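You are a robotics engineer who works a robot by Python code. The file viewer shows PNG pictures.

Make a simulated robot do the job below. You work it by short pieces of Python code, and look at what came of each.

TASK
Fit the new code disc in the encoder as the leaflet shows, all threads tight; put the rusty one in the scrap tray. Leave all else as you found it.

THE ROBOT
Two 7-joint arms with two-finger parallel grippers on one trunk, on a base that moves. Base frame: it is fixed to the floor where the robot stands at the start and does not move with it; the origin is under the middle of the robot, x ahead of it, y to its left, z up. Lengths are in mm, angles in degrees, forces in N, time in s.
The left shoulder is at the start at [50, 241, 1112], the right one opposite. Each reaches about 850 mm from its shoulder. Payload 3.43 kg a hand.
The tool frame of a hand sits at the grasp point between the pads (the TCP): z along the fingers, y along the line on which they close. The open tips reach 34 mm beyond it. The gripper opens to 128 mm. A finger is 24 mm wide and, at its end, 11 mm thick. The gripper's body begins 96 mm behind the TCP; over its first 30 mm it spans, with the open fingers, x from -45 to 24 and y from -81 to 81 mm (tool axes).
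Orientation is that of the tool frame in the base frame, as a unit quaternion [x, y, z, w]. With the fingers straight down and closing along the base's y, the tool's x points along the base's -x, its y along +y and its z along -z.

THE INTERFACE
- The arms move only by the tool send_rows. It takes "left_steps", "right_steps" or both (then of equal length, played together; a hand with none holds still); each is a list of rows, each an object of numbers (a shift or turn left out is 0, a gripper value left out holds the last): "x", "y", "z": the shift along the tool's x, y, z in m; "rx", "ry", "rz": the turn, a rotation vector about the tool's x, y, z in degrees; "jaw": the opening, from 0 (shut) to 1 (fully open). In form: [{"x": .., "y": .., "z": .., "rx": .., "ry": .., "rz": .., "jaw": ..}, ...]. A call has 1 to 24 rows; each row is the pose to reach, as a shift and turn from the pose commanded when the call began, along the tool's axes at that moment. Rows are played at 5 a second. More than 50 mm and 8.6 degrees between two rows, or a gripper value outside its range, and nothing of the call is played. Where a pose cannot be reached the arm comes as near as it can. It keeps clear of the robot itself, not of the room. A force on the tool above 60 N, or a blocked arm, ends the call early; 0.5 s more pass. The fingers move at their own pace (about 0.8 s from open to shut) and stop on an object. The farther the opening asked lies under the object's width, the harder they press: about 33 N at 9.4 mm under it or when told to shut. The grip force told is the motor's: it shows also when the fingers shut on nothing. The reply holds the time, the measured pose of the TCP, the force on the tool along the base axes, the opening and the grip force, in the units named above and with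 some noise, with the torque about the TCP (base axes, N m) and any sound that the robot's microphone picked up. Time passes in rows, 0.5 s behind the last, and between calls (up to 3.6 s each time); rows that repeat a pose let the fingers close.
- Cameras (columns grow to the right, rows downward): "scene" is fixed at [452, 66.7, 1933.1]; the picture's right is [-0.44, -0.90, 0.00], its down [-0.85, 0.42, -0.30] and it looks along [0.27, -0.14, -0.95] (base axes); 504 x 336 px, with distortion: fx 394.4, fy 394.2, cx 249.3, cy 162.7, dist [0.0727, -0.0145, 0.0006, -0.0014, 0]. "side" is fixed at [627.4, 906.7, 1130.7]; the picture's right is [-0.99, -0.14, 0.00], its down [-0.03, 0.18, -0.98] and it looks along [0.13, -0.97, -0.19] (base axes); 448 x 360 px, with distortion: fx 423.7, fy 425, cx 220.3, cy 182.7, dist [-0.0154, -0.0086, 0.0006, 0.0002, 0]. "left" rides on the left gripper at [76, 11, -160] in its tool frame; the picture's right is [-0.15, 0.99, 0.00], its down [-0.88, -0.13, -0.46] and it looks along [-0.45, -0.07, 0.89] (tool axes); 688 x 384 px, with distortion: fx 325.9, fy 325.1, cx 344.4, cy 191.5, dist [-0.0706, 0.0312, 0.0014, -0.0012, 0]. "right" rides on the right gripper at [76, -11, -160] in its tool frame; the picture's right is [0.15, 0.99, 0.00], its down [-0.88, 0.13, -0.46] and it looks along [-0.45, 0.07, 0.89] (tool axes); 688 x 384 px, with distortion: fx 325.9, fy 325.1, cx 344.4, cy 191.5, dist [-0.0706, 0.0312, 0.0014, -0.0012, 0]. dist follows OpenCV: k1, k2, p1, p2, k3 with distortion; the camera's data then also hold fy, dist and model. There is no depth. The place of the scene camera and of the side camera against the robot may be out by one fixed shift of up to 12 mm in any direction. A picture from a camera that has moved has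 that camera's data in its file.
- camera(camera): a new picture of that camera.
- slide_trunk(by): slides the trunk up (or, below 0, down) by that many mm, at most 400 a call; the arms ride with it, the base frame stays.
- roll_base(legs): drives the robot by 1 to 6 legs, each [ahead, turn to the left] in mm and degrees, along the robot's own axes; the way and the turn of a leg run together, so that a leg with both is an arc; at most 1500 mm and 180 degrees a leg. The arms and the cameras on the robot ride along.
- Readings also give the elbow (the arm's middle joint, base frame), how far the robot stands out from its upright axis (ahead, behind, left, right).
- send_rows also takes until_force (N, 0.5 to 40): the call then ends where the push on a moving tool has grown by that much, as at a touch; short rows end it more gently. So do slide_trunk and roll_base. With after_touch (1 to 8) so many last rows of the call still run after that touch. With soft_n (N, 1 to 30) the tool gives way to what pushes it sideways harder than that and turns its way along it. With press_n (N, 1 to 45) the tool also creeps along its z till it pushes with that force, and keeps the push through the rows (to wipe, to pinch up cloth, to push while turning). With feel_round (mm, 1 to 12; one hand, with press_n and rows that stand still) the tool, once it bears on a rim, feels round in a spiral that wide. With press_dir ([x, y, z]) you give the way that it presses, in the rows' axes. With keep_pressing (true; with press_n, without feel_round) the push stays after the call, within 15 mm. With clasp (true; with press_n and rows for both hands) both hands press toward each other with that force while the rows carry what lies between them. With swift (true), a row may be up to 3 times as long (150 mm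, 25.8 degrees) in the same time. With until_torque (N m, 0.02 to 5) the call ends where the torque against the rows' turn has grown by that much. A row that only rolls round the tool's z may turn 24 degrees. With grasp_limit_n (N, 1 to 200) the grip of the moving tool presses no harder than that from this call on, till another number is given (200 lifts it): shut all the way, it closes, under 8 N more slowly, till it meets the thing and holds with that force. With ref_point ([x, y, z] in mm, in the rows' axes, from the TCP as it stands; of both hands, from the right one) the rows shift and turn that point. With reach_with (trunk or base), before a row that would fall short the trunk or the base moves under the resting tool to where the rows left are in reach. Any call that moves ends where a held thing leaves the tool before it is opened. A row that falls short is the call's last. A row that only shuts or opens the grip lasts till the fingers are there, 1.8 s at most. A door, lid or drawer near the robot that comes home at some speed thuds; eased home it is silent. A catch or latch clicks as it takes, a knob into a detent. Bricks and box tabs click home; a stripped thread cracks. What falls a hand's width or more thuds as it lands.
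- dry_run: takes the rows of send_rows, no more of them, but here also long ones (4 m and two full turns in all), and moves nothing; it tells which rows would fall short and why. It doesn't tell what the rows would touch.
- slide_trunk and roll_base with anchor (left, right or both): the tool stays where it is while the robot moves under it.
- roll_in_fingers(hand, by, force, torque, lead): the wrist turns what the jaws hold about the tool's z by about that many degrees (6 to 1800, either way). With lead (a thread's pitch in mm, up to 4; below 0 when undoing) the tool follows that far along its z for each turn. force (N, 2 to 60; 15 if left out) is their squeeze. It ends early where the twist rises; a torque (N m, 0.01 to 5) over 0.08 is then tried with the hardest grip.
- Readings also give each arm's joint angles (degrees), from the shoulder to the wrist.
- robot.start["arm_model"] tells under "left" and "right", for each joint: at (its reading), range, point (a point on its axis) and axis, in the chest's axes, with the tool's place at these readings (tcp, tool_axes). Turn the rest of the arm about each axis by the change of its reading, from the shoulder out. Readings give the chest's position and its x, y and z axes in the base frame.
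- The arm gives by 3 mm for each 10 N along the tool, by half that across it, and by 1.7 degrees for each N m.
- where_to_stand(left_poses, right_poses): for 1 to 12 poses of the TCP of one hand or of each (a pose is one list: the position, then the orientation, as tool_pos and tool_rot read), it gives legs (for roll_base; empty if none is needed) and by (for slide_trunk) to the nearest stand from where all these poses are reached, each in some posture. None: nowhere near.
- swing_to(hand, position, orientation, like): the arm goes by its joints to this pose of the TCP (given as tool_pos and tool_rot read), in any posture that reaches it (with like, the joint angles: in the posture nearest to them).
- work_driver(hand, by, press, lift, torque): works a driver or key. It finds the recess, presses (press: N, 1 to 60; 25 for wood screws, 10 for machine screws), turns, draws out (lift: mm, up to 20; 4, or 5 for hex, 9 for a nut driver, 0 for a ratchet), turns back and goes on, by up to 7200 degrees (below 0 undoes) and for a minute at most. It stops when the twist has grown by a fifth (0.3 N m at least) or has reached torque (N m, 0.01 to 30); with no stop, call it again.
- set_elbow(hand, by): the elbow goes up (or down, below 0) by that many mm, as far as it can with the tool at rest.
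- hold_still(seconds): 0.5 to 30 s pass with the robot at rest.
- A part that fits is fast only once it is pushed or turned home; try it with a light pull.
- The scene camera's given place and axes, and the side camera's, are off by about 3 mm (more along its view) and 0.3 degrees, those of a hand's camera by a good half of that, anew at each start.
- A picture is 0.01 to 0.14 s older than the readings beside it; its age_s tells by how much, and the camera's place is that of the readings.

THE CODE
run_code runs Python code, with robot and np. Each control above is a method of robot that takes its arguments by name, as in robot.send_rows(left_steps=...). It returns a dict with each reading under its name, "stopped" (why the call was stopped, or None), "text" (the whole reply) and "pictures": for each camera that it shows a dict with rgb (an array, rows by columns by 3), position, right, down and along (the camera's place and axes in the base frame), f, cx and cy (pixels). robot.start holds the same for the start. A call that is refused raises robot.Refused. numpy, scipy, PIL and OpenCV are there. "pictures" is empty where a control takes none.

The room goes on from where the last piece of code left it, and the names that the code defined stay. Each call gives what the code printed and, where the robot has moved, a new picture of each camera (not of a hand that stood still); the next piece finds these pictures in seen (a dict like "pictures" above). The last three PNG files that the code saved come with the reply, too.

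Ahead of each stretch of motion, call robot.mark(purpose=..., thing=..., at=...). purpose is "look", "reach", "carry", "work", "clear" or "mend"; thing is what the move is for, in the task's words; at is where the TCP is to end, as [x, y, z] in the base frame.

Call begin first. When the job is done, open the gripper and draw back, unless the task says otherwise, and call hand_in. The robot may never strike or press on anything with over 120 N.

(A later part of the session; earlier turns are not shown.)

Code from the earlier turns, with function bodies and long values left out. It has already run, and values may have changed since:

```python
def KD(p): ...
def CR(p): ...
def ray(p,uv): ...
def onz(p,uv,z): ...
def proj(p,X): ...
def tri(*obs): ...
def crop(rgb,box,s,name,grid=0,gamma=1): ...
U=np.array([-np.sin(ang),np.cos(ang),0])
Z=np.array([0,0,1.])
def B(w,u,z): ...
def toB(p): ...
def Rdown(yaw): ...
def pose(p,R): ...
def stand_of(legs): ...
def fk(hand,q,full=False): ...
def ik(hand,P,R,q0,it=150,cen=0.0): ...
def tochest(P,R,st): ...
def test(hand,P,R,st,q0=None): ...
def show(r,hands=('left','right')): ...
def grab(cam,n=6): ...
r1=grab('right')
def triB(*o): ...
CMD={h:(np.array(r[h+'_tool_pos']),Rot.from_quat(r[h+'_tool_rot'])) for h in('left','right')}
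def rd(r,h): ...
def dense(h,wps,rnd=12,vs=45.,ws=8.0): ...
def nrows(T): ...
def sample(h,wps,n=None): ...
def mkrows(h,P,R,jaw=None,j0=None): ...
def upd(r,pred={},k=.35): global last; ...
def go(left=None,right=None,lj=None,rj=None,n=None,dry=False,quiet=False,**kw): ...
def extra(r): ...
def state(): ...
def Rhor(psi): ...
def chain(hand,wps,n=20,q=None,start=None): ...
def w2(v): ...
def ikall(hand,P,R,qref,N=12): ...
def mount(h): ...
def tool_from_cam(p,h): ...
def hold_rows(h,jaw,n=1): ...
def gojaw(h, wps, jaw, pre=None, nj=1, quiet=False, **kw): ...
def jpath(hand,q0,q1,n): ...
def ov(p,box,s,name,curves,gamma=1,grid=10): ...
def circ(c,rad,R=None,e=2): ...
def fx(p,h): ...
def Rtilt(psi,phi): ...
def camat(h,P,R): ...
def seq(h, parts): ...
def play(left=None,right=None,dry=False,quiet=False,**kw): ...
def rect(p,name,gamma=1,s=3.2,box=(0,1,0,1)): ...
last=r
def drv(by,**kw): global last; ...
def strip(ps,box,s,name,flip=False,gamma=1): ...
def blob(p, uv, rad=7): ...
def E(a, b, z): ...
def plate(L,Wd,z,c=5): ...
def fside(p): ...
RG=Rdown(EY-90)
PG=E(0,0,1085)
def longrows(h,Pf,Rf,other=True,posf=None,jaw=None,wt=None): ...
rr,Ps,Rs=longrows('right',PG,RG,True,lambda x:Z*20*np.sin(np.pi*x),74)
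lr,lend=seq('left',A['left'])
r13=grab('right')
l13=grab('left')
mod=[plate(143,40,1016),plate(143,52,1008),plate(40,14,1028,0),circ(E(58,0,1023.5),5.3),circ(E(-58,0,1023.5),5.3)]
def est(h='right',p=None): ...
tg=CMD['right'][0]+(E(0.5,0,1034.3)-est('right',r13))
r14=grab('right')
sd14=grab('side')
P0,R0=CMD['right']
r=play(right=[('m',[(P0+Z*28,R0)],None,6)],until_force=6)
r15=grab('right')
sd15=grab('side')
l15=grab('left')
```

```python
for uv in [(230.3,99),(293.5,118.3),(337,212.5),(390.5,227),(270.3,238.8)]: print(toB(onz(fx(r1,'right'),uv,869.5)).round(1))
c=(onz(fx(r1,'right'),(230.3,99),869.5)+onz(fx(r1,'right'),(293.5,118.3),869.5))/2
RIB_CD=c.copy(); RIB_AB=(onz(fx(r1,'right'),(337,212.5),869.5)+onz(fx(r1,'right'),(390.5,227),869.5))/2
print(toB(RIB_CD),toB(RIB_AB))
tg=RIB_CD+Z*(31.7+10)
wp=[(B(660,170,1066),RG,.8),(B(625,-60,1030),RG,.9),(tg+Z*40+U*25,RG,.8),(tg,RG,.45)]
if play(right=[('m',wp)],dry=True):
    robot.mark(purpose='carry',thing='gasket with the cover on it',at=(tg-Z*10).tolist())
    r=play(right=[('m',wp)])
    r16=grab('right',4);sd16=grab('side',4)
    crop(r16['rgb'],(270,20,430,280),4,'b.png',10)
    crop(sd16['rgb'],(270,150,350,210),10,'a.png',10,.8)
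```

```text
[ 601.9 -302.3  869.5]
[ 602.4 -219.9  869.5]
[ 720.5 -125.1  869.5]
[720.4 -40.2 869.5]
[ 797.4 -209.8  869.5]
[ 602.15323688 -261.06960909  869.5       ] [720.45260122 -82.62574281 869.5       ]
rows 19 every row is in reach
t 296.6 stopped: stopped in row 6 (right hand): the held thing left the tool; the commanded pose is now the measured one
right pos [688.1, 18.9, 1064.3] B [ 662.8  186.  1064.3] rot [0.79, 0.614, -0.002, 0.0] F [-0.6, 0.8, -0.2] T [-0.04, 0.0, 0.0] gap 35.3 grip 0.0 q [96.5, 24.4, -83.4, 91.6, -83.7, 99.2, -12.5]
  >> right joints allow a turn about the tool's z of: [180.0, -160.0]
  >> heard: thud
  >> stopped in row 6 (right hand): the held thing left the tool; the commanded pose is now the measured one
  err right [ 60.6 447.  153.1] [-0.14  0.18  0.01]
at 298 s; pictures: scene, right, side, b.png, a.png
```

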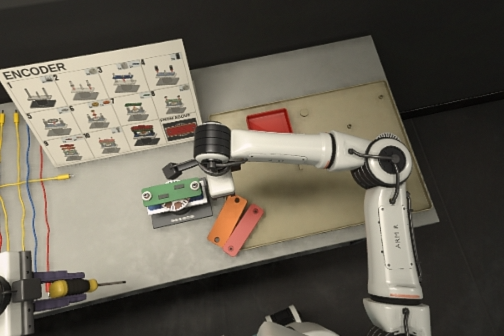

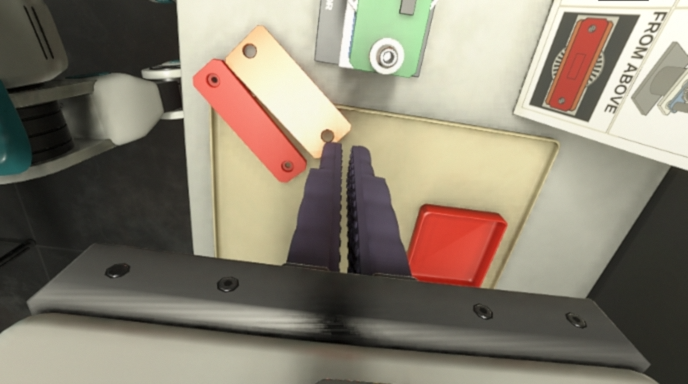

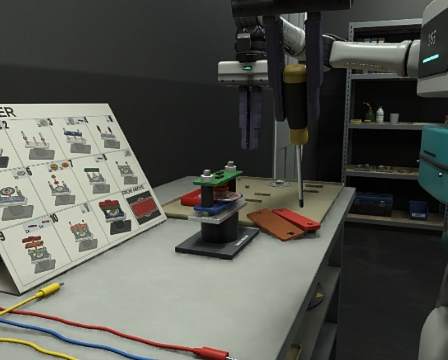

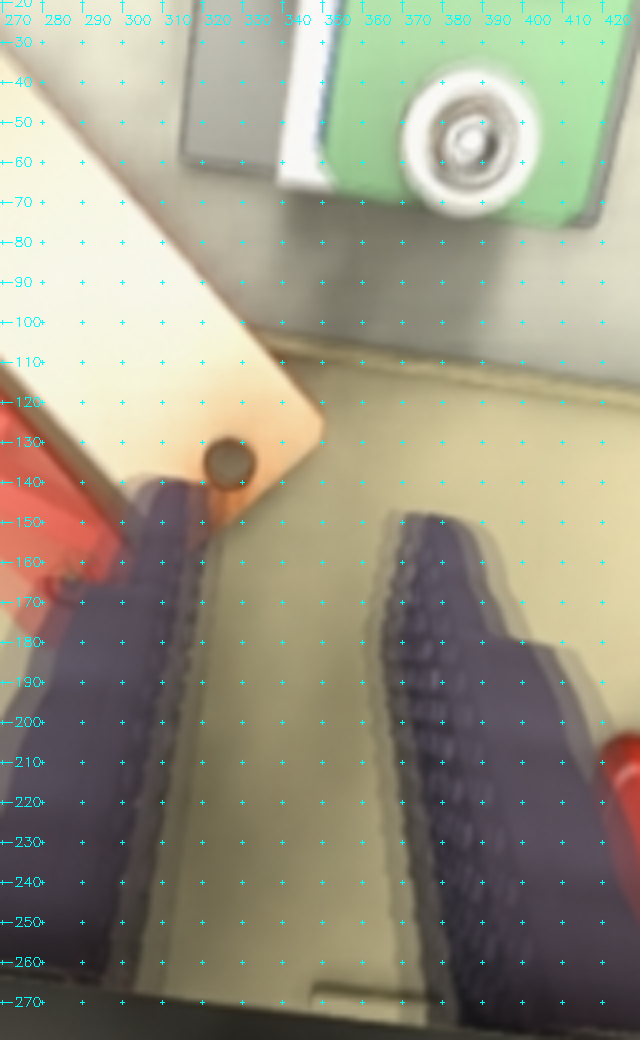

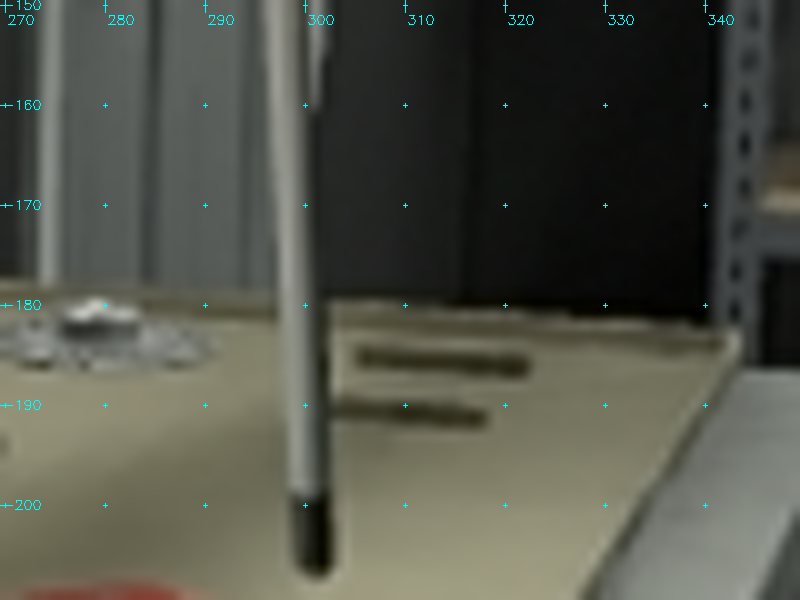

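```python
r17=grab('right',8);l17=grab('left',8);sd17=grab('side',8);sc17=grab('scene',8)
crop(r17['rgb'],(170,10,380,200),6,'a.png',10,1.2)
crop(sc17['rgb'],(180,170,330,290),9,'b.png',10)
crop(sd17['rgb'],(220,185,350,260),10,'c.png',10,.7)
```

```text
at 298 s; pictures: a.png, b.png, c.png
```

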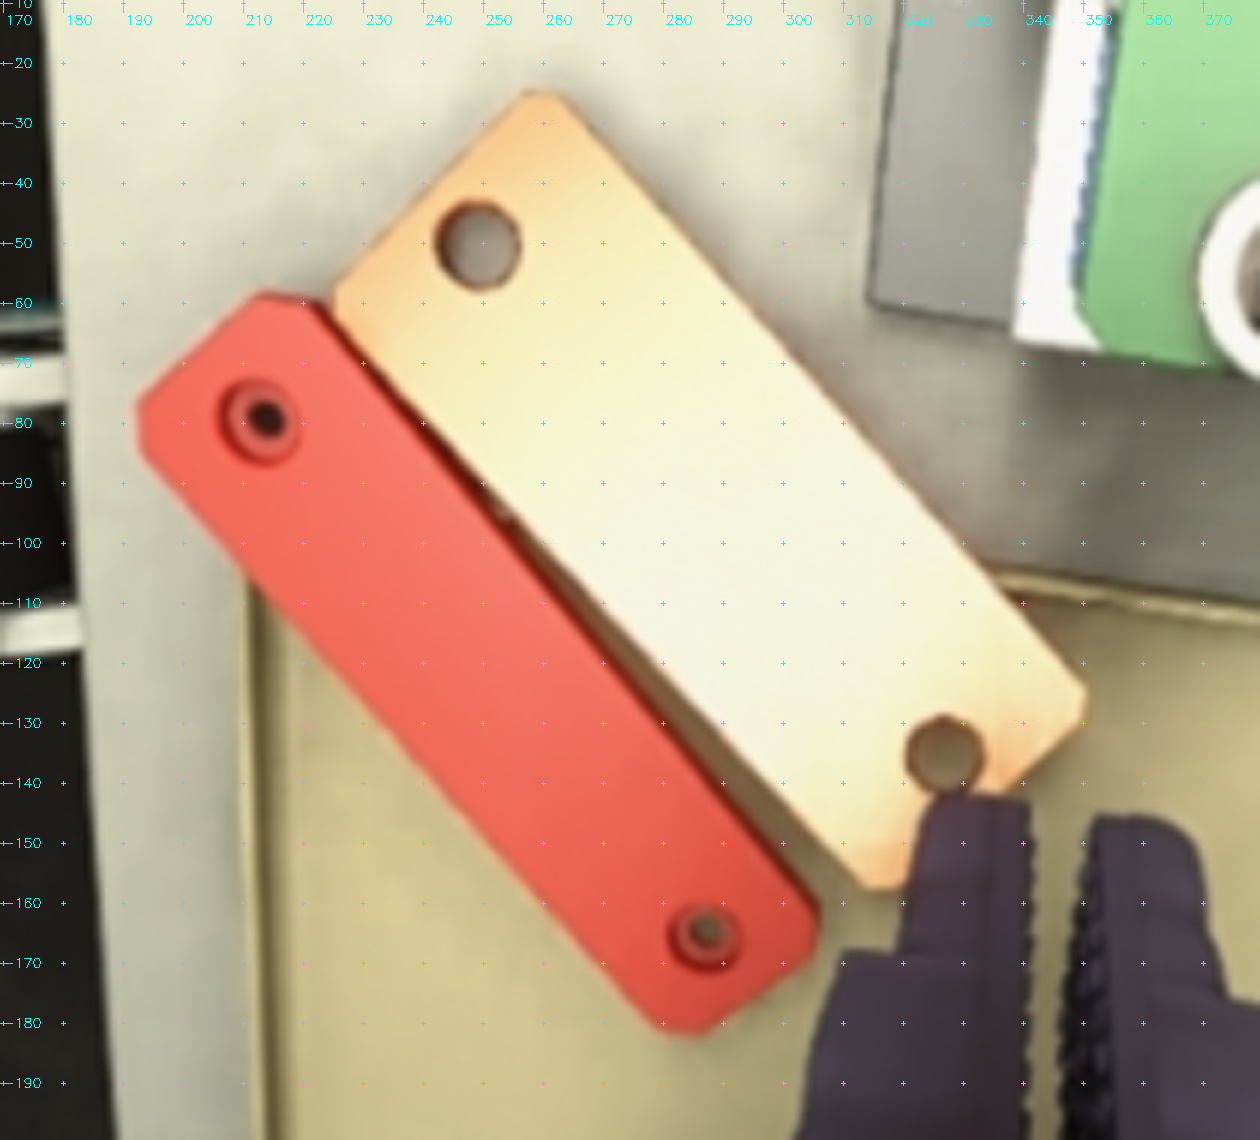

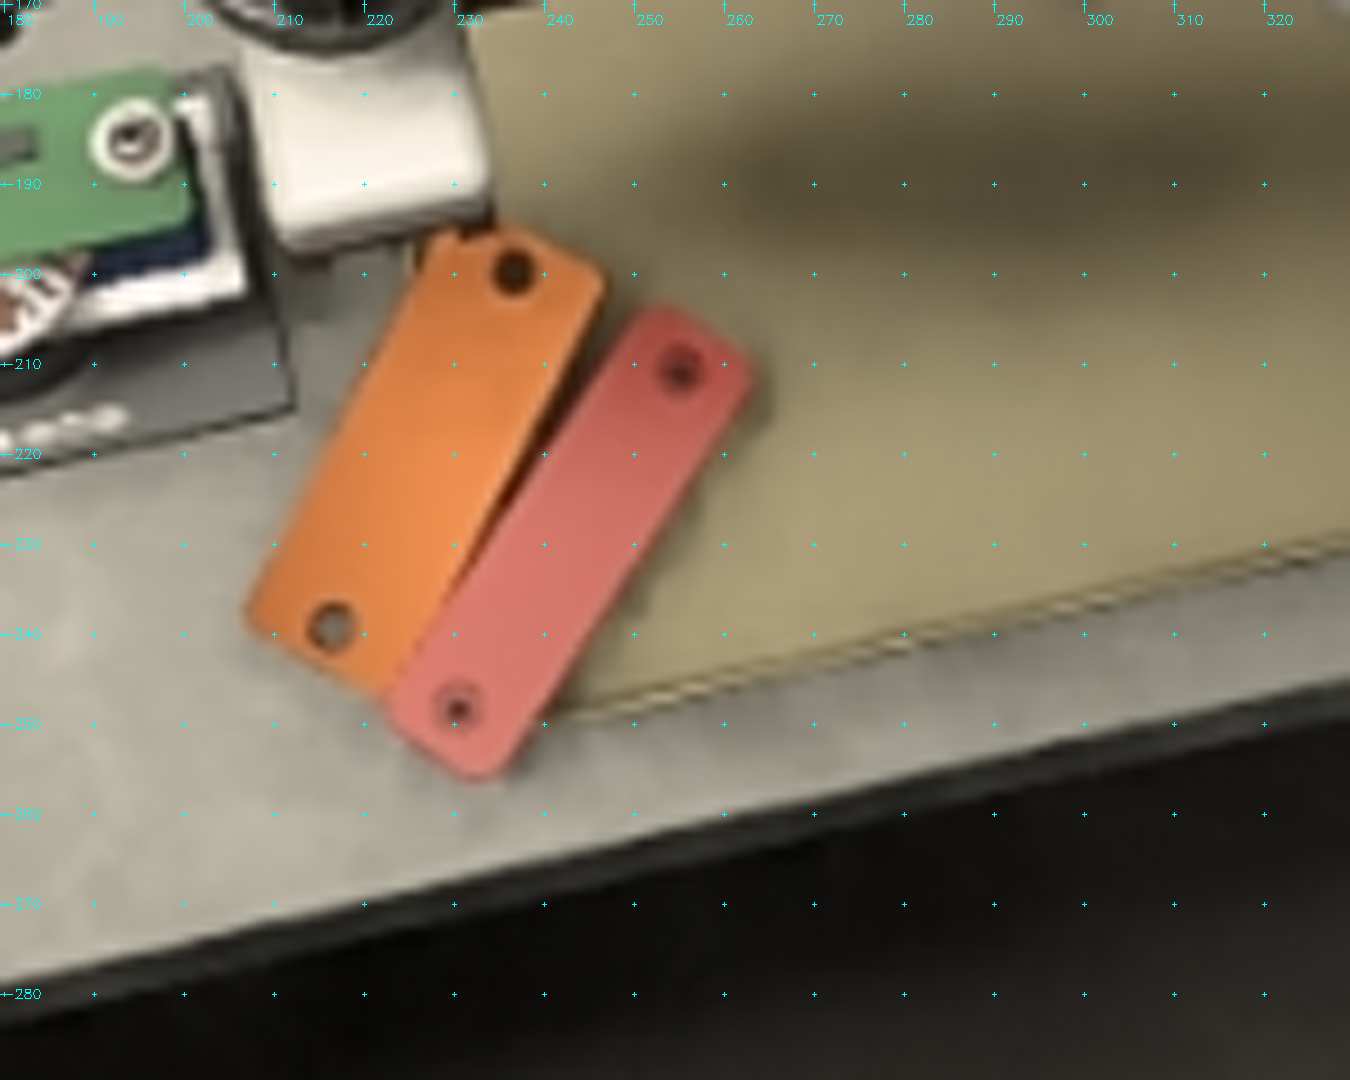

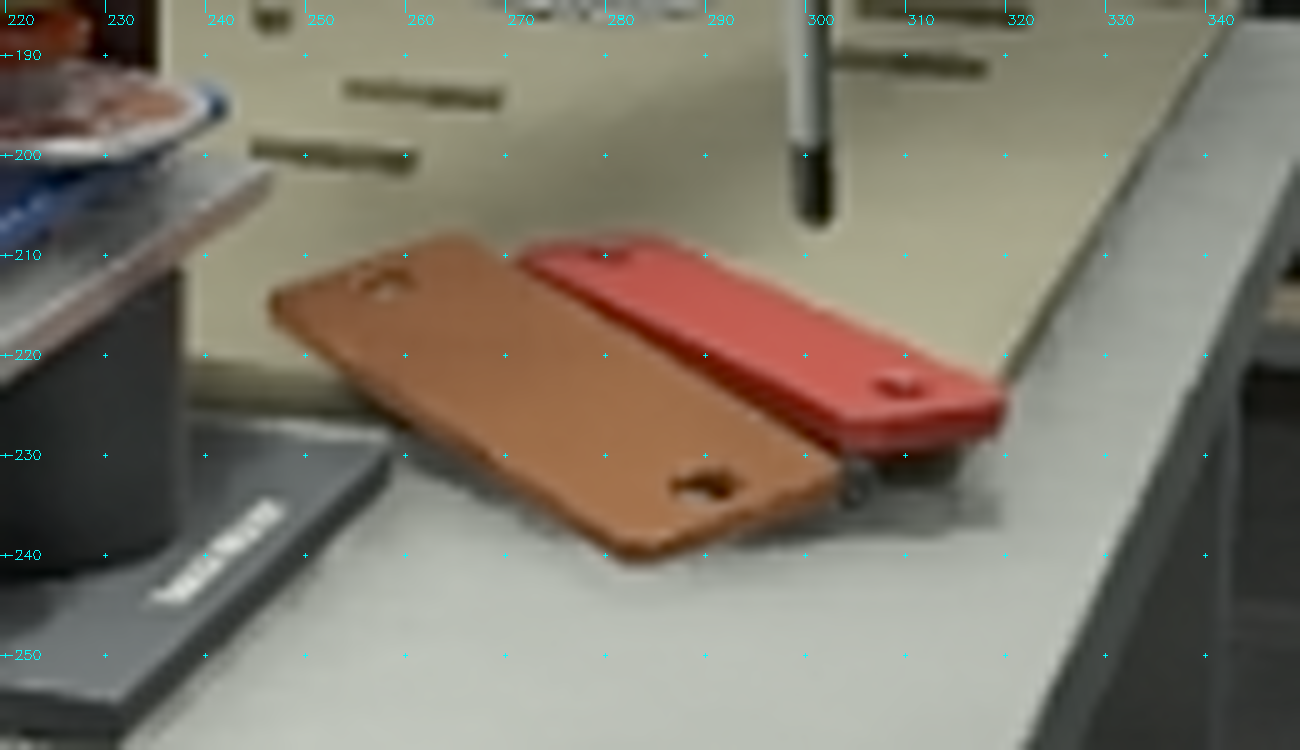

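```python
crop(sc17['rgb'],(0,30,504,336),3,'a.png',0,.8)
crop(l17['rgb'],(300,60,600,260),5,'b.png',10,.9)
crop(sd17['rgb'],(280,210,330,250),22,'c.png',5,.6)
```

```text
at 298 s; pictures: a.png, b.png, c.png
```

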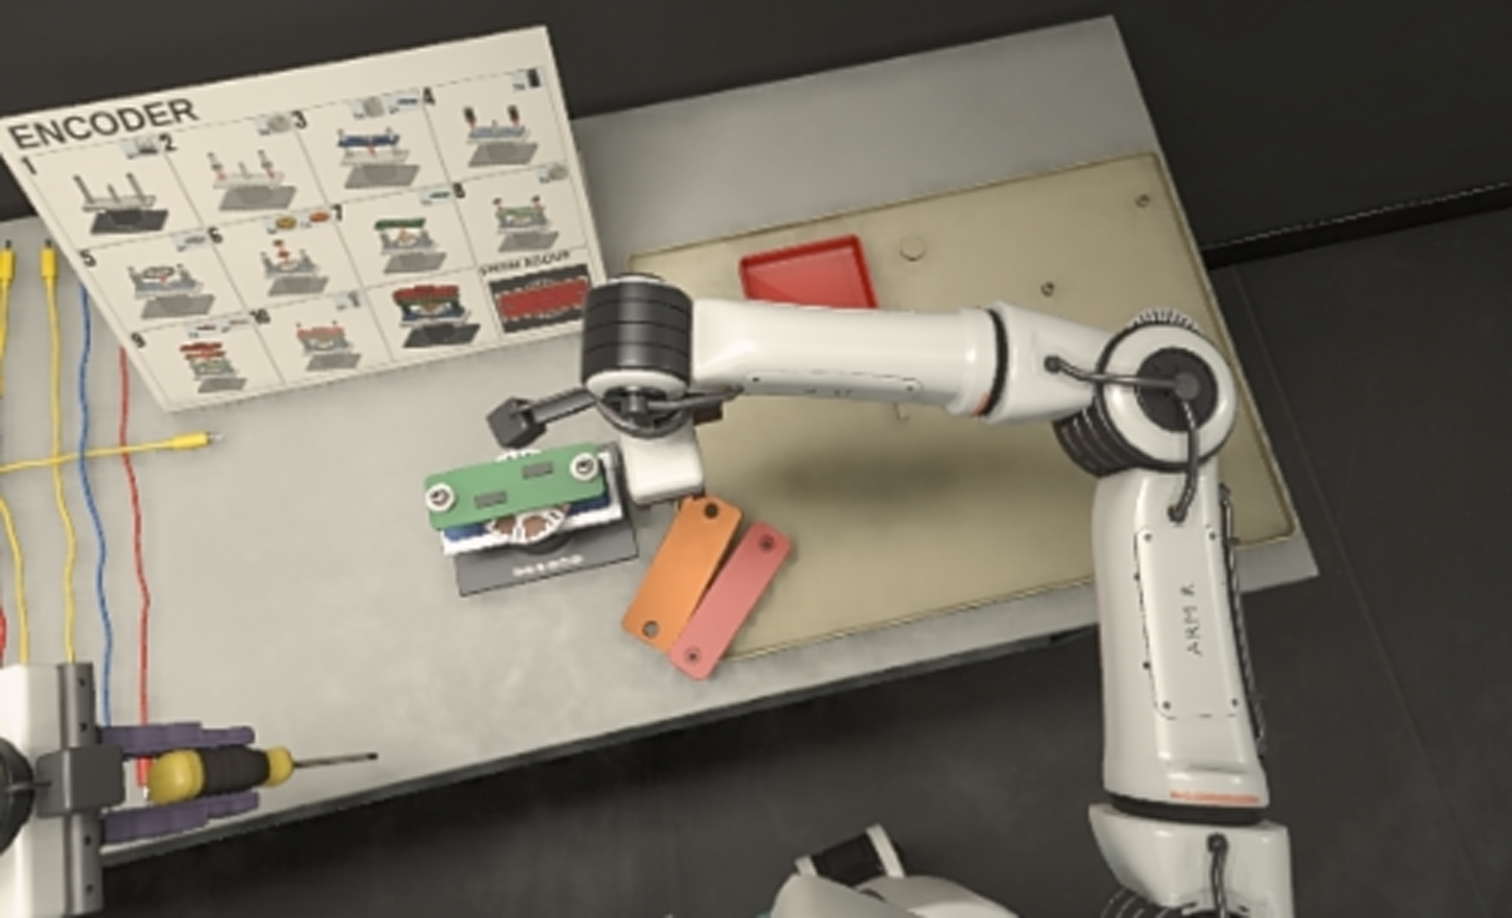

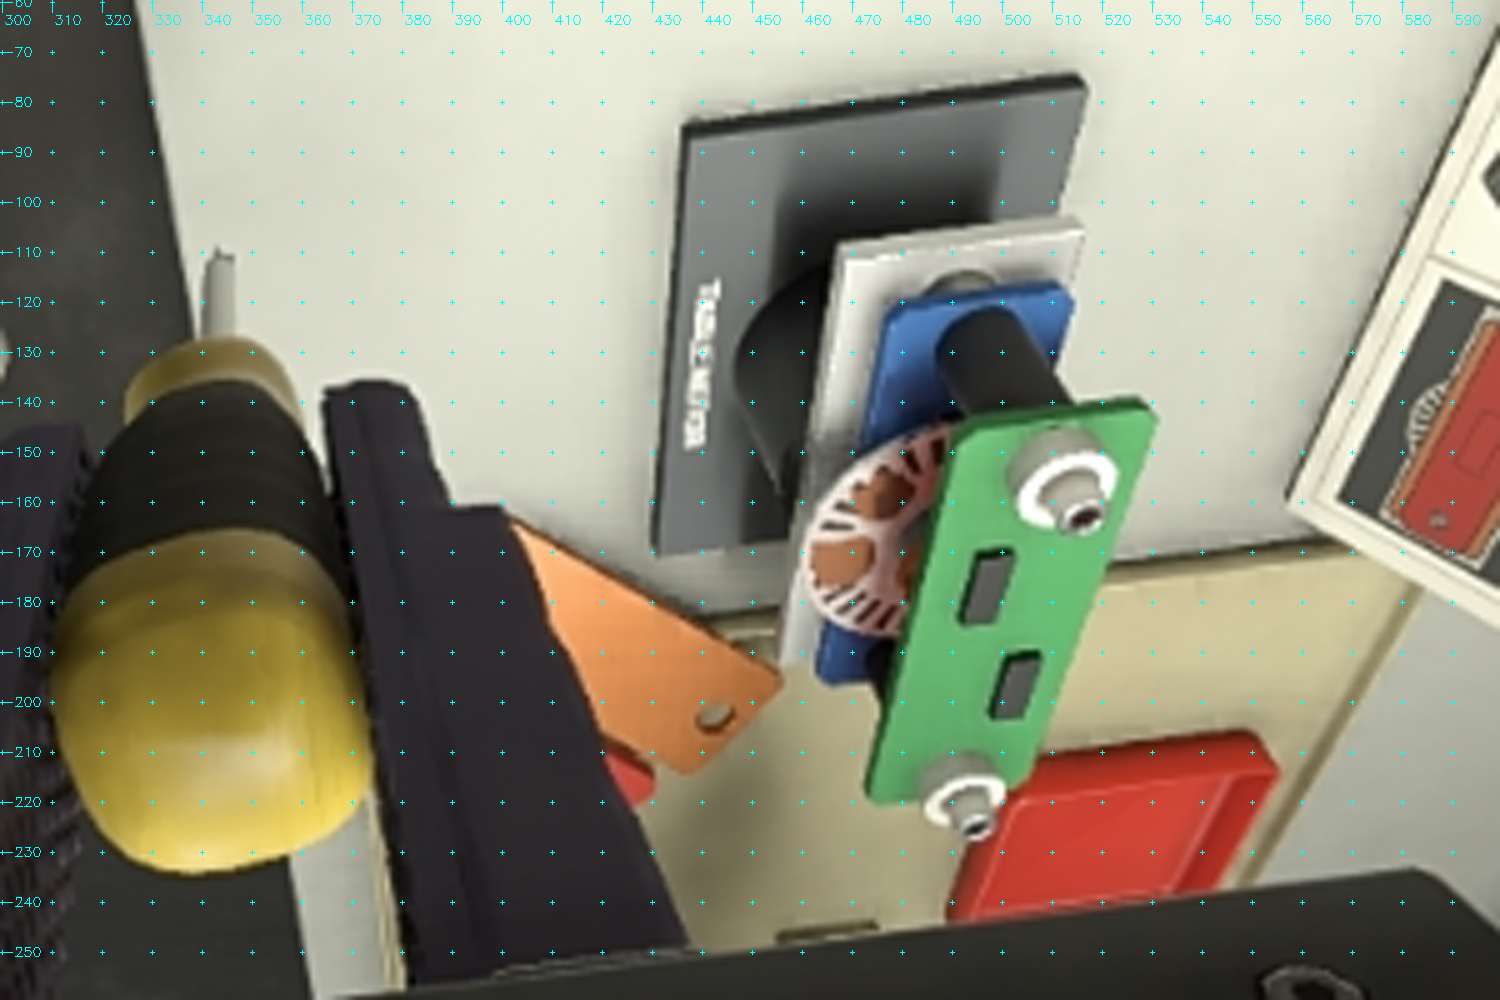

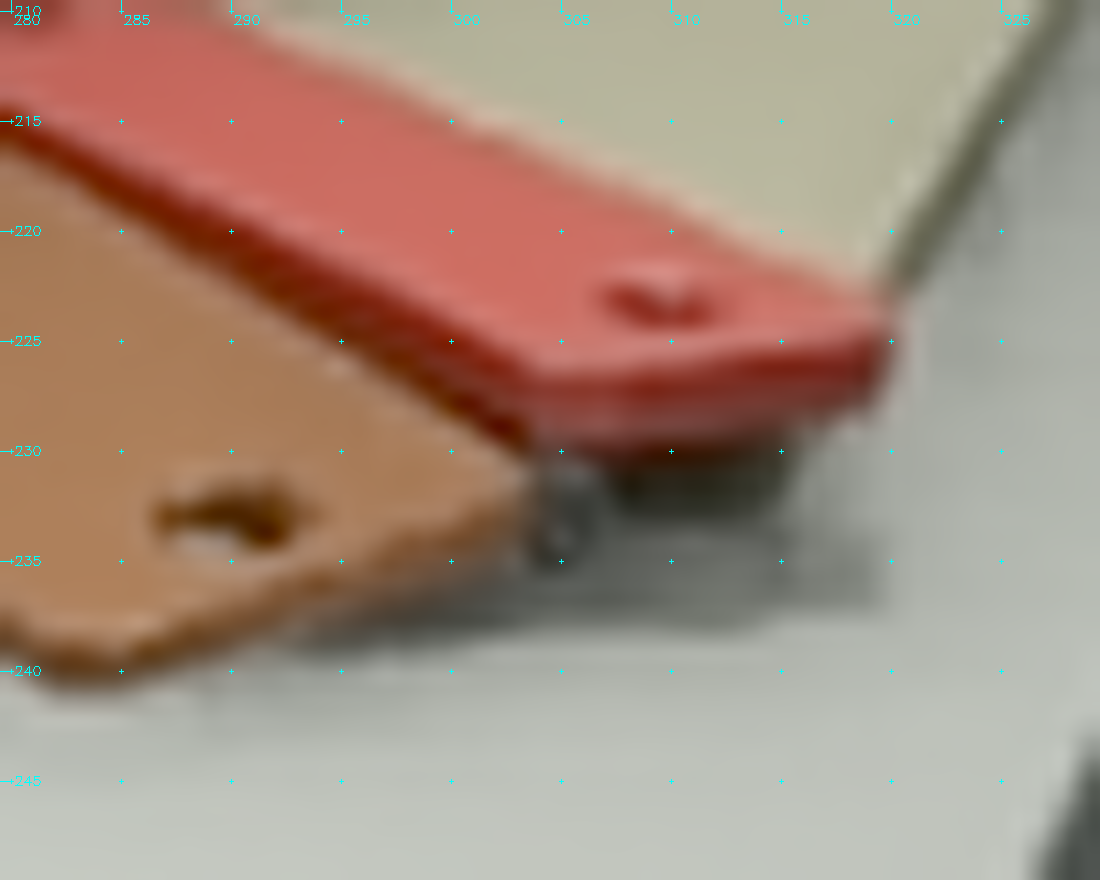

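```python
crop(r17['rgb'],(0,0,688,290),2.2,'a.png',0,.6)
crop(l17['rgb'],(0,0,688,300),2.2,'b.png',0,.6)
R17=fx(r17,'right');S17=fside(sd17)
print('cover pocket near',triB((R17,(212.7,79.8)),(S17,(309.4,223))))
print('cover pocket far',triB((R17,(286.8,165.7)),(S17,(280,209.8))))
print('gasket hole near',triB((R17,(249.2,50.3)),(S17,(290,232.7))))
print('gasket hole far',triB((R17,(327,135.3)),(S17,(257.8,212.5))))
for n,a,b in[('cov corner nl',(211.5,58.3),(305.5,226.5)),('cov corner nr',(192.5,80),(319.6,224)),('gas corner nl',(259.5,24.5),(283,238.7)),('gas corner nr',(225,60),(303.3,231)),('gas far l',(350.5,126),(246.5,214.3)),('gas far r',(315.5,157.7),(265,208)),('cov far l',(306,163),(271.7,209.7)),('cov far r',(282.5,182.3),(285,208))]:
    print(n,triB((R17,a),(S17,b)))
print('screw',toB(onz(S17,(304.8,233.3),866)),toB(onz(S17,(304.8,233.3),864)))
print('base corner',triB((R17,(313.8,59.5)),(S17,(258.0,228.8))))
```

```text
cover pocket near (array([560.4,  63.1, 888.1]), array([528.1, 197.7, 888.1]), [0.2, 0.2])
cover pocket far (array([618.4, -36.4, 888.3]), array([608.6, 115.3, 888.3]), [0.4, 0.4])
gasket hole near (array([599. ,  85.5, 873.2]), array([560.1, 228.8, 873.2]), [0.1, 0.1])
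gasket hole far (array([667.1,  -6.6, 888. ]), array([648.6, 156.1, 888. ]), [0.3, 0.3])
cov corner nl (array([567. ,  83.1, 887.2]), array([529.7, 218.7, 887.2]), [2.2, 2.2])
cov corner nr (array([540.2,  65.3, 887.5]), array([508. , 194.9, 887.5]), [0.1, 0.1])
gas corner nl (array([612.9, 107.8, 867.5]), array([568.2, 253.9, 867.5]), [0.2, 0.2])
gas corner nr (array([573.1,  79.4, 875.8]), array([536.5, 216.6, 875.8]), [0.3, 0.3])
gas far l (array([ 6.922e+02, -1.000e-01,  8.847e+02]), array([671.4, 168.5, 884.7]), [0.5, 0.5])
gas far r (array([652. , -28.6, 893.3]), array([639.3, 131.1, 893.3]), [0.3, 0.3])
cov far l (array([638.5, -35.9, 887.7]), array([628. , 120.7, 887.7]), [1.1, 1.1])
cov far r (array([608.2, -56.6, 887.5]), array([603.7,  93.3, 887.5]), [0.9, 0.9])
screw [536.22741405 198.82359447 866.        ] [537.37164597 192.432894   864.        ]
base corner (array([662.7,  69.6, 873.9]), array([625.8, 228.9, 873.9]), [0.2, 0.2])
at 298 s; pictures: a.png, b.png
```

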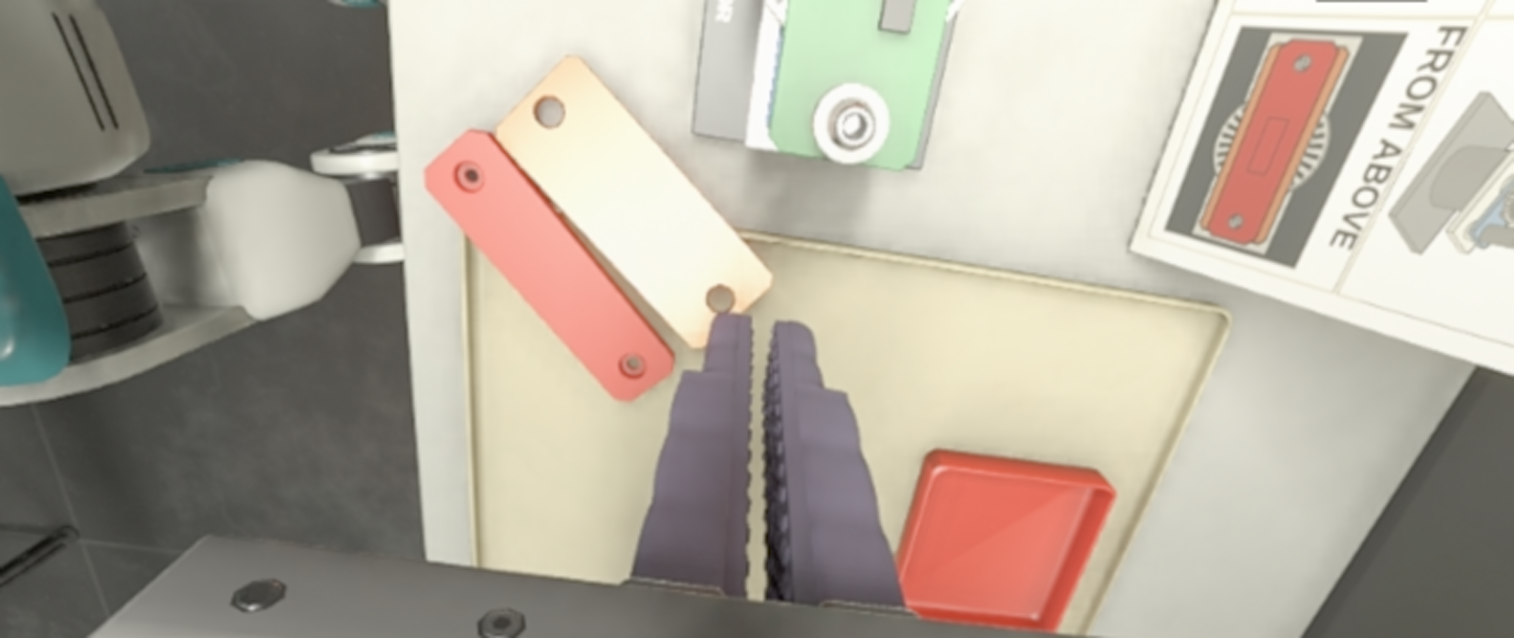

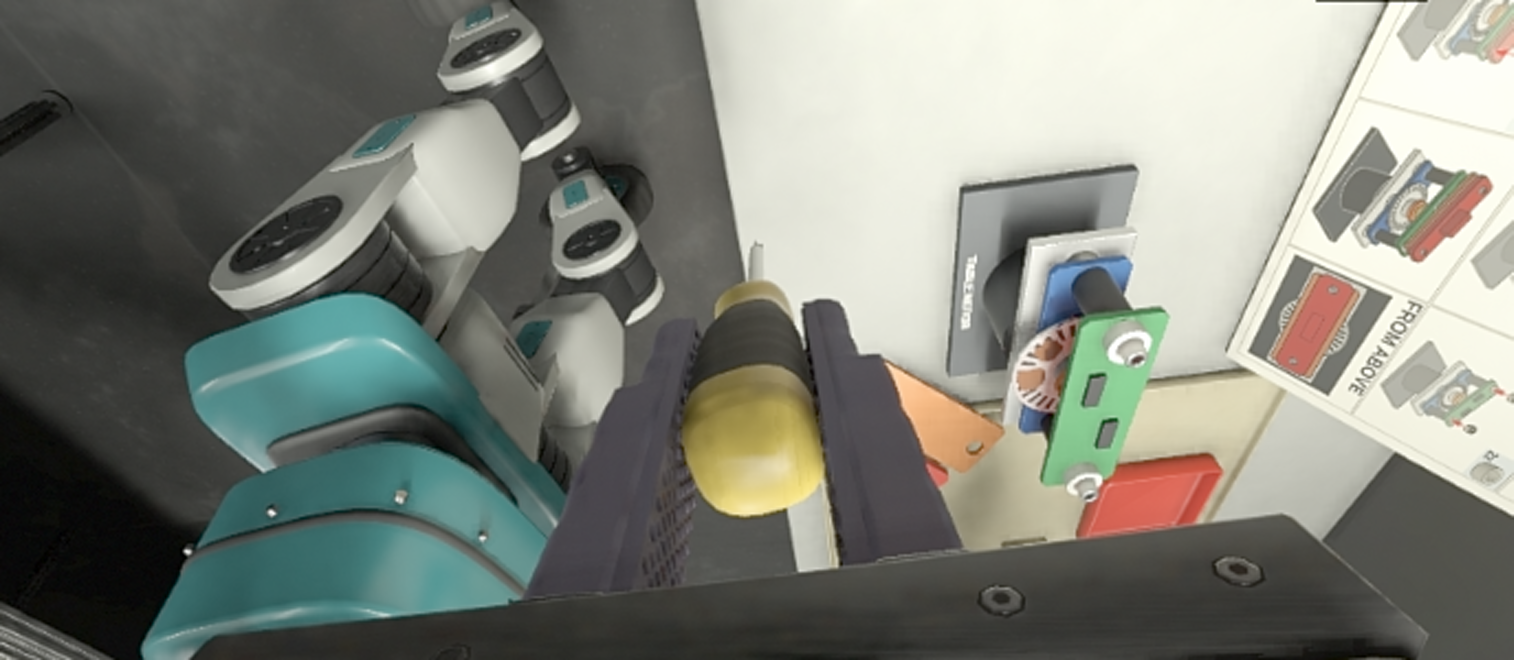

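```python
cn=B(528.1,197.7,0); cf=B(608.6,115.3,0); dC=(cf-cn)/np.linalg.norm(cf-cn); yawC=np.degrees(np.arctan2(dC[1],dC[0])); print(yawC)
RC=Rdown(yawC); pk=cn+dC*8
wp=[(B(590,188,1010),Rdown(-80)),(pk+Z*945,RC,.6)]
if play(right=[('m',wp,58)],dry=True):
    robot.mark(purpose='mend',thing='fallen cover',at=(pk+Z*914.5).tolist())
    r=play(right=[('m',wp,58)])
    r18=grab('right',6);sd18=grab('side',6)
    nC=np.cross(Z,dC)
    def rect3(c,d,L,Wd,z,ch=5):
        n=np.cross(Z,d); l,w=L/2,Wd/2
        pts=[(l,w-ch),(l-ch,w),(-l+ch,w),(-l,w-ch),(-l,-w+ch),(-l+ch,-w),(l-ch,-w),(l,-w+ch),(l,w-ch)]
        return np.array([c*[1,1,0]+a*d+b*n+Z*z for a,b in pts])
    ov(fx(r18,'right'),(260,70,460,280),5,'a.png',[rect3((cn+cf)/2,dC,144,40,888.2),circ(cn+Z*888.2,6.5),circ(cf+Z*888.2,6.5),circ(B(560.1,228.8,873.2),6.5)])
    print(toB(tool_from_cam(r18,'right')[0]))
```

```text
-59.76824459771549
rows 9 every row is in reach
t 300.0 stopped: None
right pos [564.3, 55.9, 944.8] B [533.7 191.7 944.8] rot [0.499, 0.866, 0.005, 0.0] F [-0.1, -1.2, -0.4] T [0.07, 0.01, -0.06] gap 58.0 grip 0.2 q [84.3, 26.0, -91.0, 118.6, -96.4, 88.9, -32.3]
  >> right joints allow a turn about the tool's z of: [210.0, -140.0]
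  err right [-0.  -0.3 -0.2] [ 0.5  -0.29 -0.13]
[532.43412098 191.96279691 945.71900457]
at 300 s; pictures: scene, right, side, a.png
```

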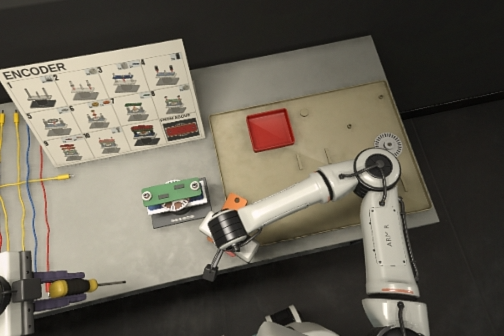

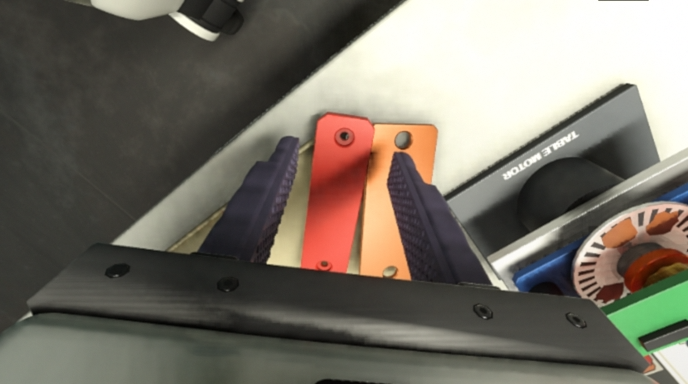

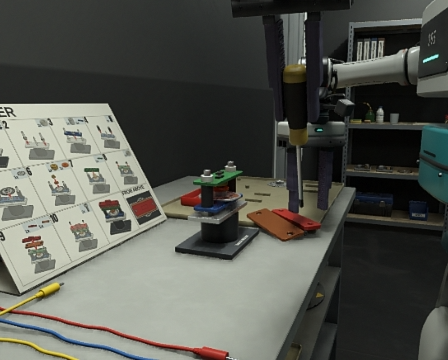

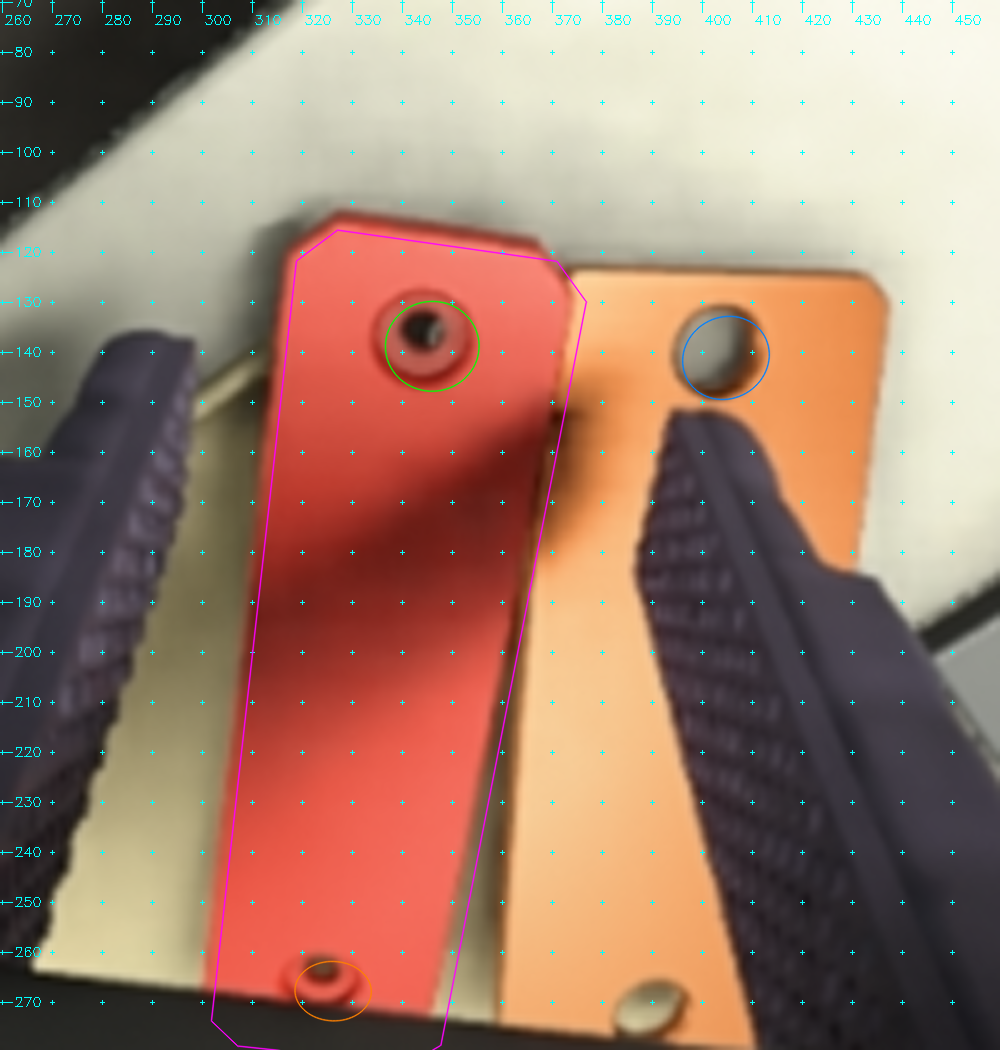

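```python
P0=CMD['right'][0]; tg=P0+Z*(914.3-est('right',r18)[2])
r=play(right=[('m',[(tg,RC)],52,6)],until_force=3)
if not r['stopped']:
    r=play(right=[('j',0)],grasp_limit_n=15)
r19=grab('right',4);sd19=grab('side',4)
crop(sd19['rgb'],(270,190,340,245),16,'a.png',10,.7)
crop(r19['rgb'],(260,90,460,280),5,'b.png',10)
```

```text
t 301.9 stopped: None
right pos [564.0, 56.4, 913.4] B [533.3 192.1 913.4] rot [0.499, 0.866, 0.005, 0.001] F [0.1, 0.2, 0.2] T [0.0, 0.04, -0.02] gap 52.0 grip 0.1 q [81.1, 25.7, -94.0, 117.6, -101.1, 86.3, -32.4]
  >> right joints allow a turn about the tool's z of: [210.0, -140.0]
  err right [-0.4  0.2 -0.6] [ 0.44 -0.39 -0.13]
t 303.1 stopped: None
right pos [564.2, 56.3, 913.7] B [533.5 192.1 913.7] rot [0.5, 0.866, 0.004, 0.001] F [-0.1, -0.9, -0.2] T [-0.01, 0.01, -0.01] gap 39.9 grip 12.7 q [81.2, 25.6, -94.0, 117.5, -100.9, 86.5, -32.4]
  >> right joints allow a turn about the tool's z of: [210.0, -140.0]
  err right [-0.1  0.1 -0.1] [ 0.19 -0.19 -0.19]
at 303 s; pictures: scene, right, side, a.png, b.png
```

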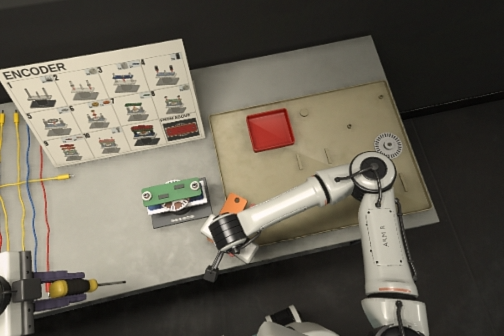

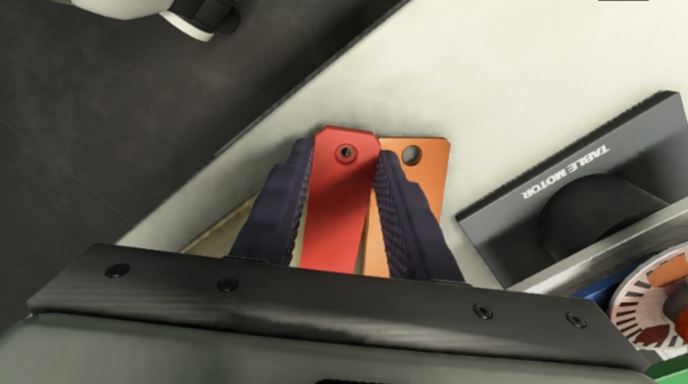

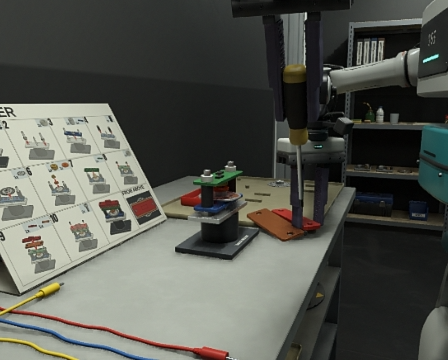

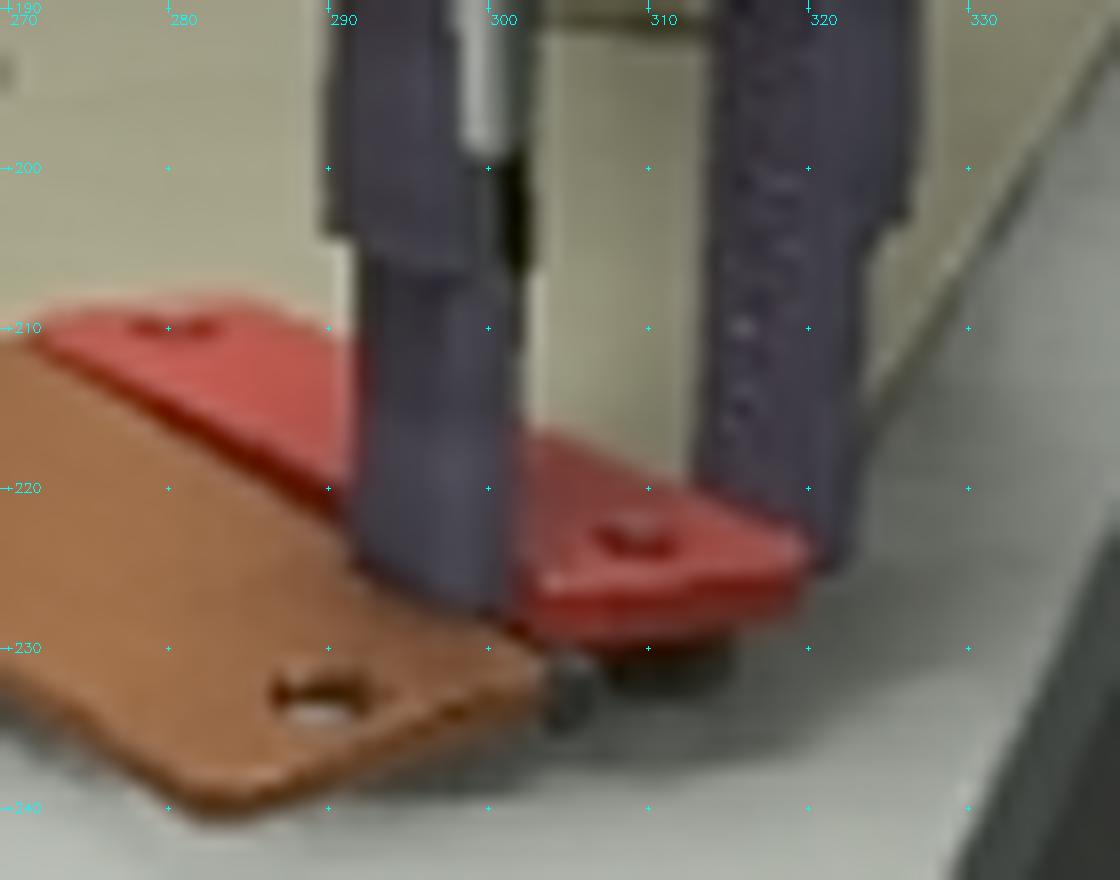

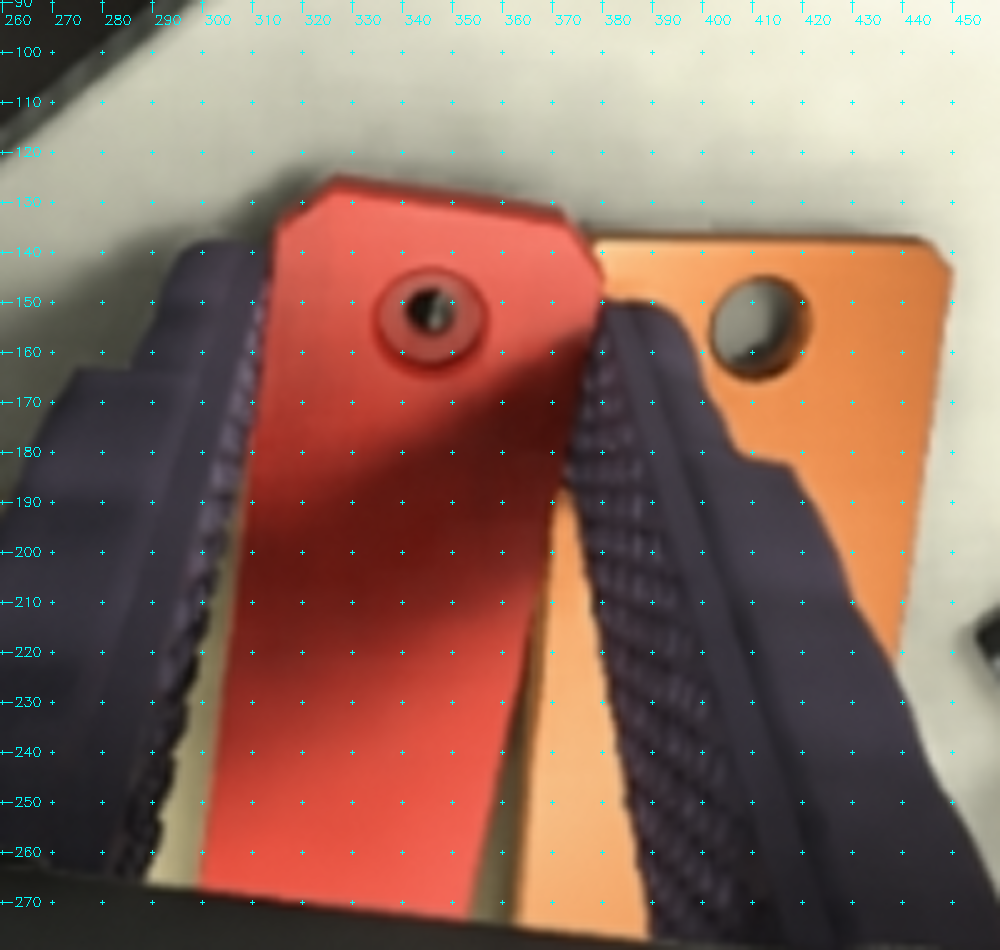

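```python
P0,R0=CMD['right']; zc=P0[2]
tg=B(580,55,zc+5)
robot.mark(purpose='mend',thing='fallen cover',at=B(580,55,zc).tolist())
r=play(right=[('m',[(P0+Z*14-nC*2,R0)],None,4)])
r20=grab('right',3);sd20=grab('side',3)
crop(sd20['rgb'],(260,185,340,245),14,'a.png',10,.7)
```

```text
t 304.4 stopped: None
right pos [563.0, 56.4, 927.8] B [532.3 191.9 927.8] rot [0.5, 0.866, 0.004, 0.001] F [0.0, -0.3, -0.4] T [0.03, 0.02, -0.01] gap 39.9 grip 12.8 q [82.4, 25.9, -92.6, 118.5, -99.1, 87.6, -32.0]
  >> right joints allow a turn about the tool's z of: [210.0, -140.0]
  err right [0.2 1.3 0.1] [ 0.12 -0.13 -0.12]
at 304 s; pictures: scene, right, side, a.png
```

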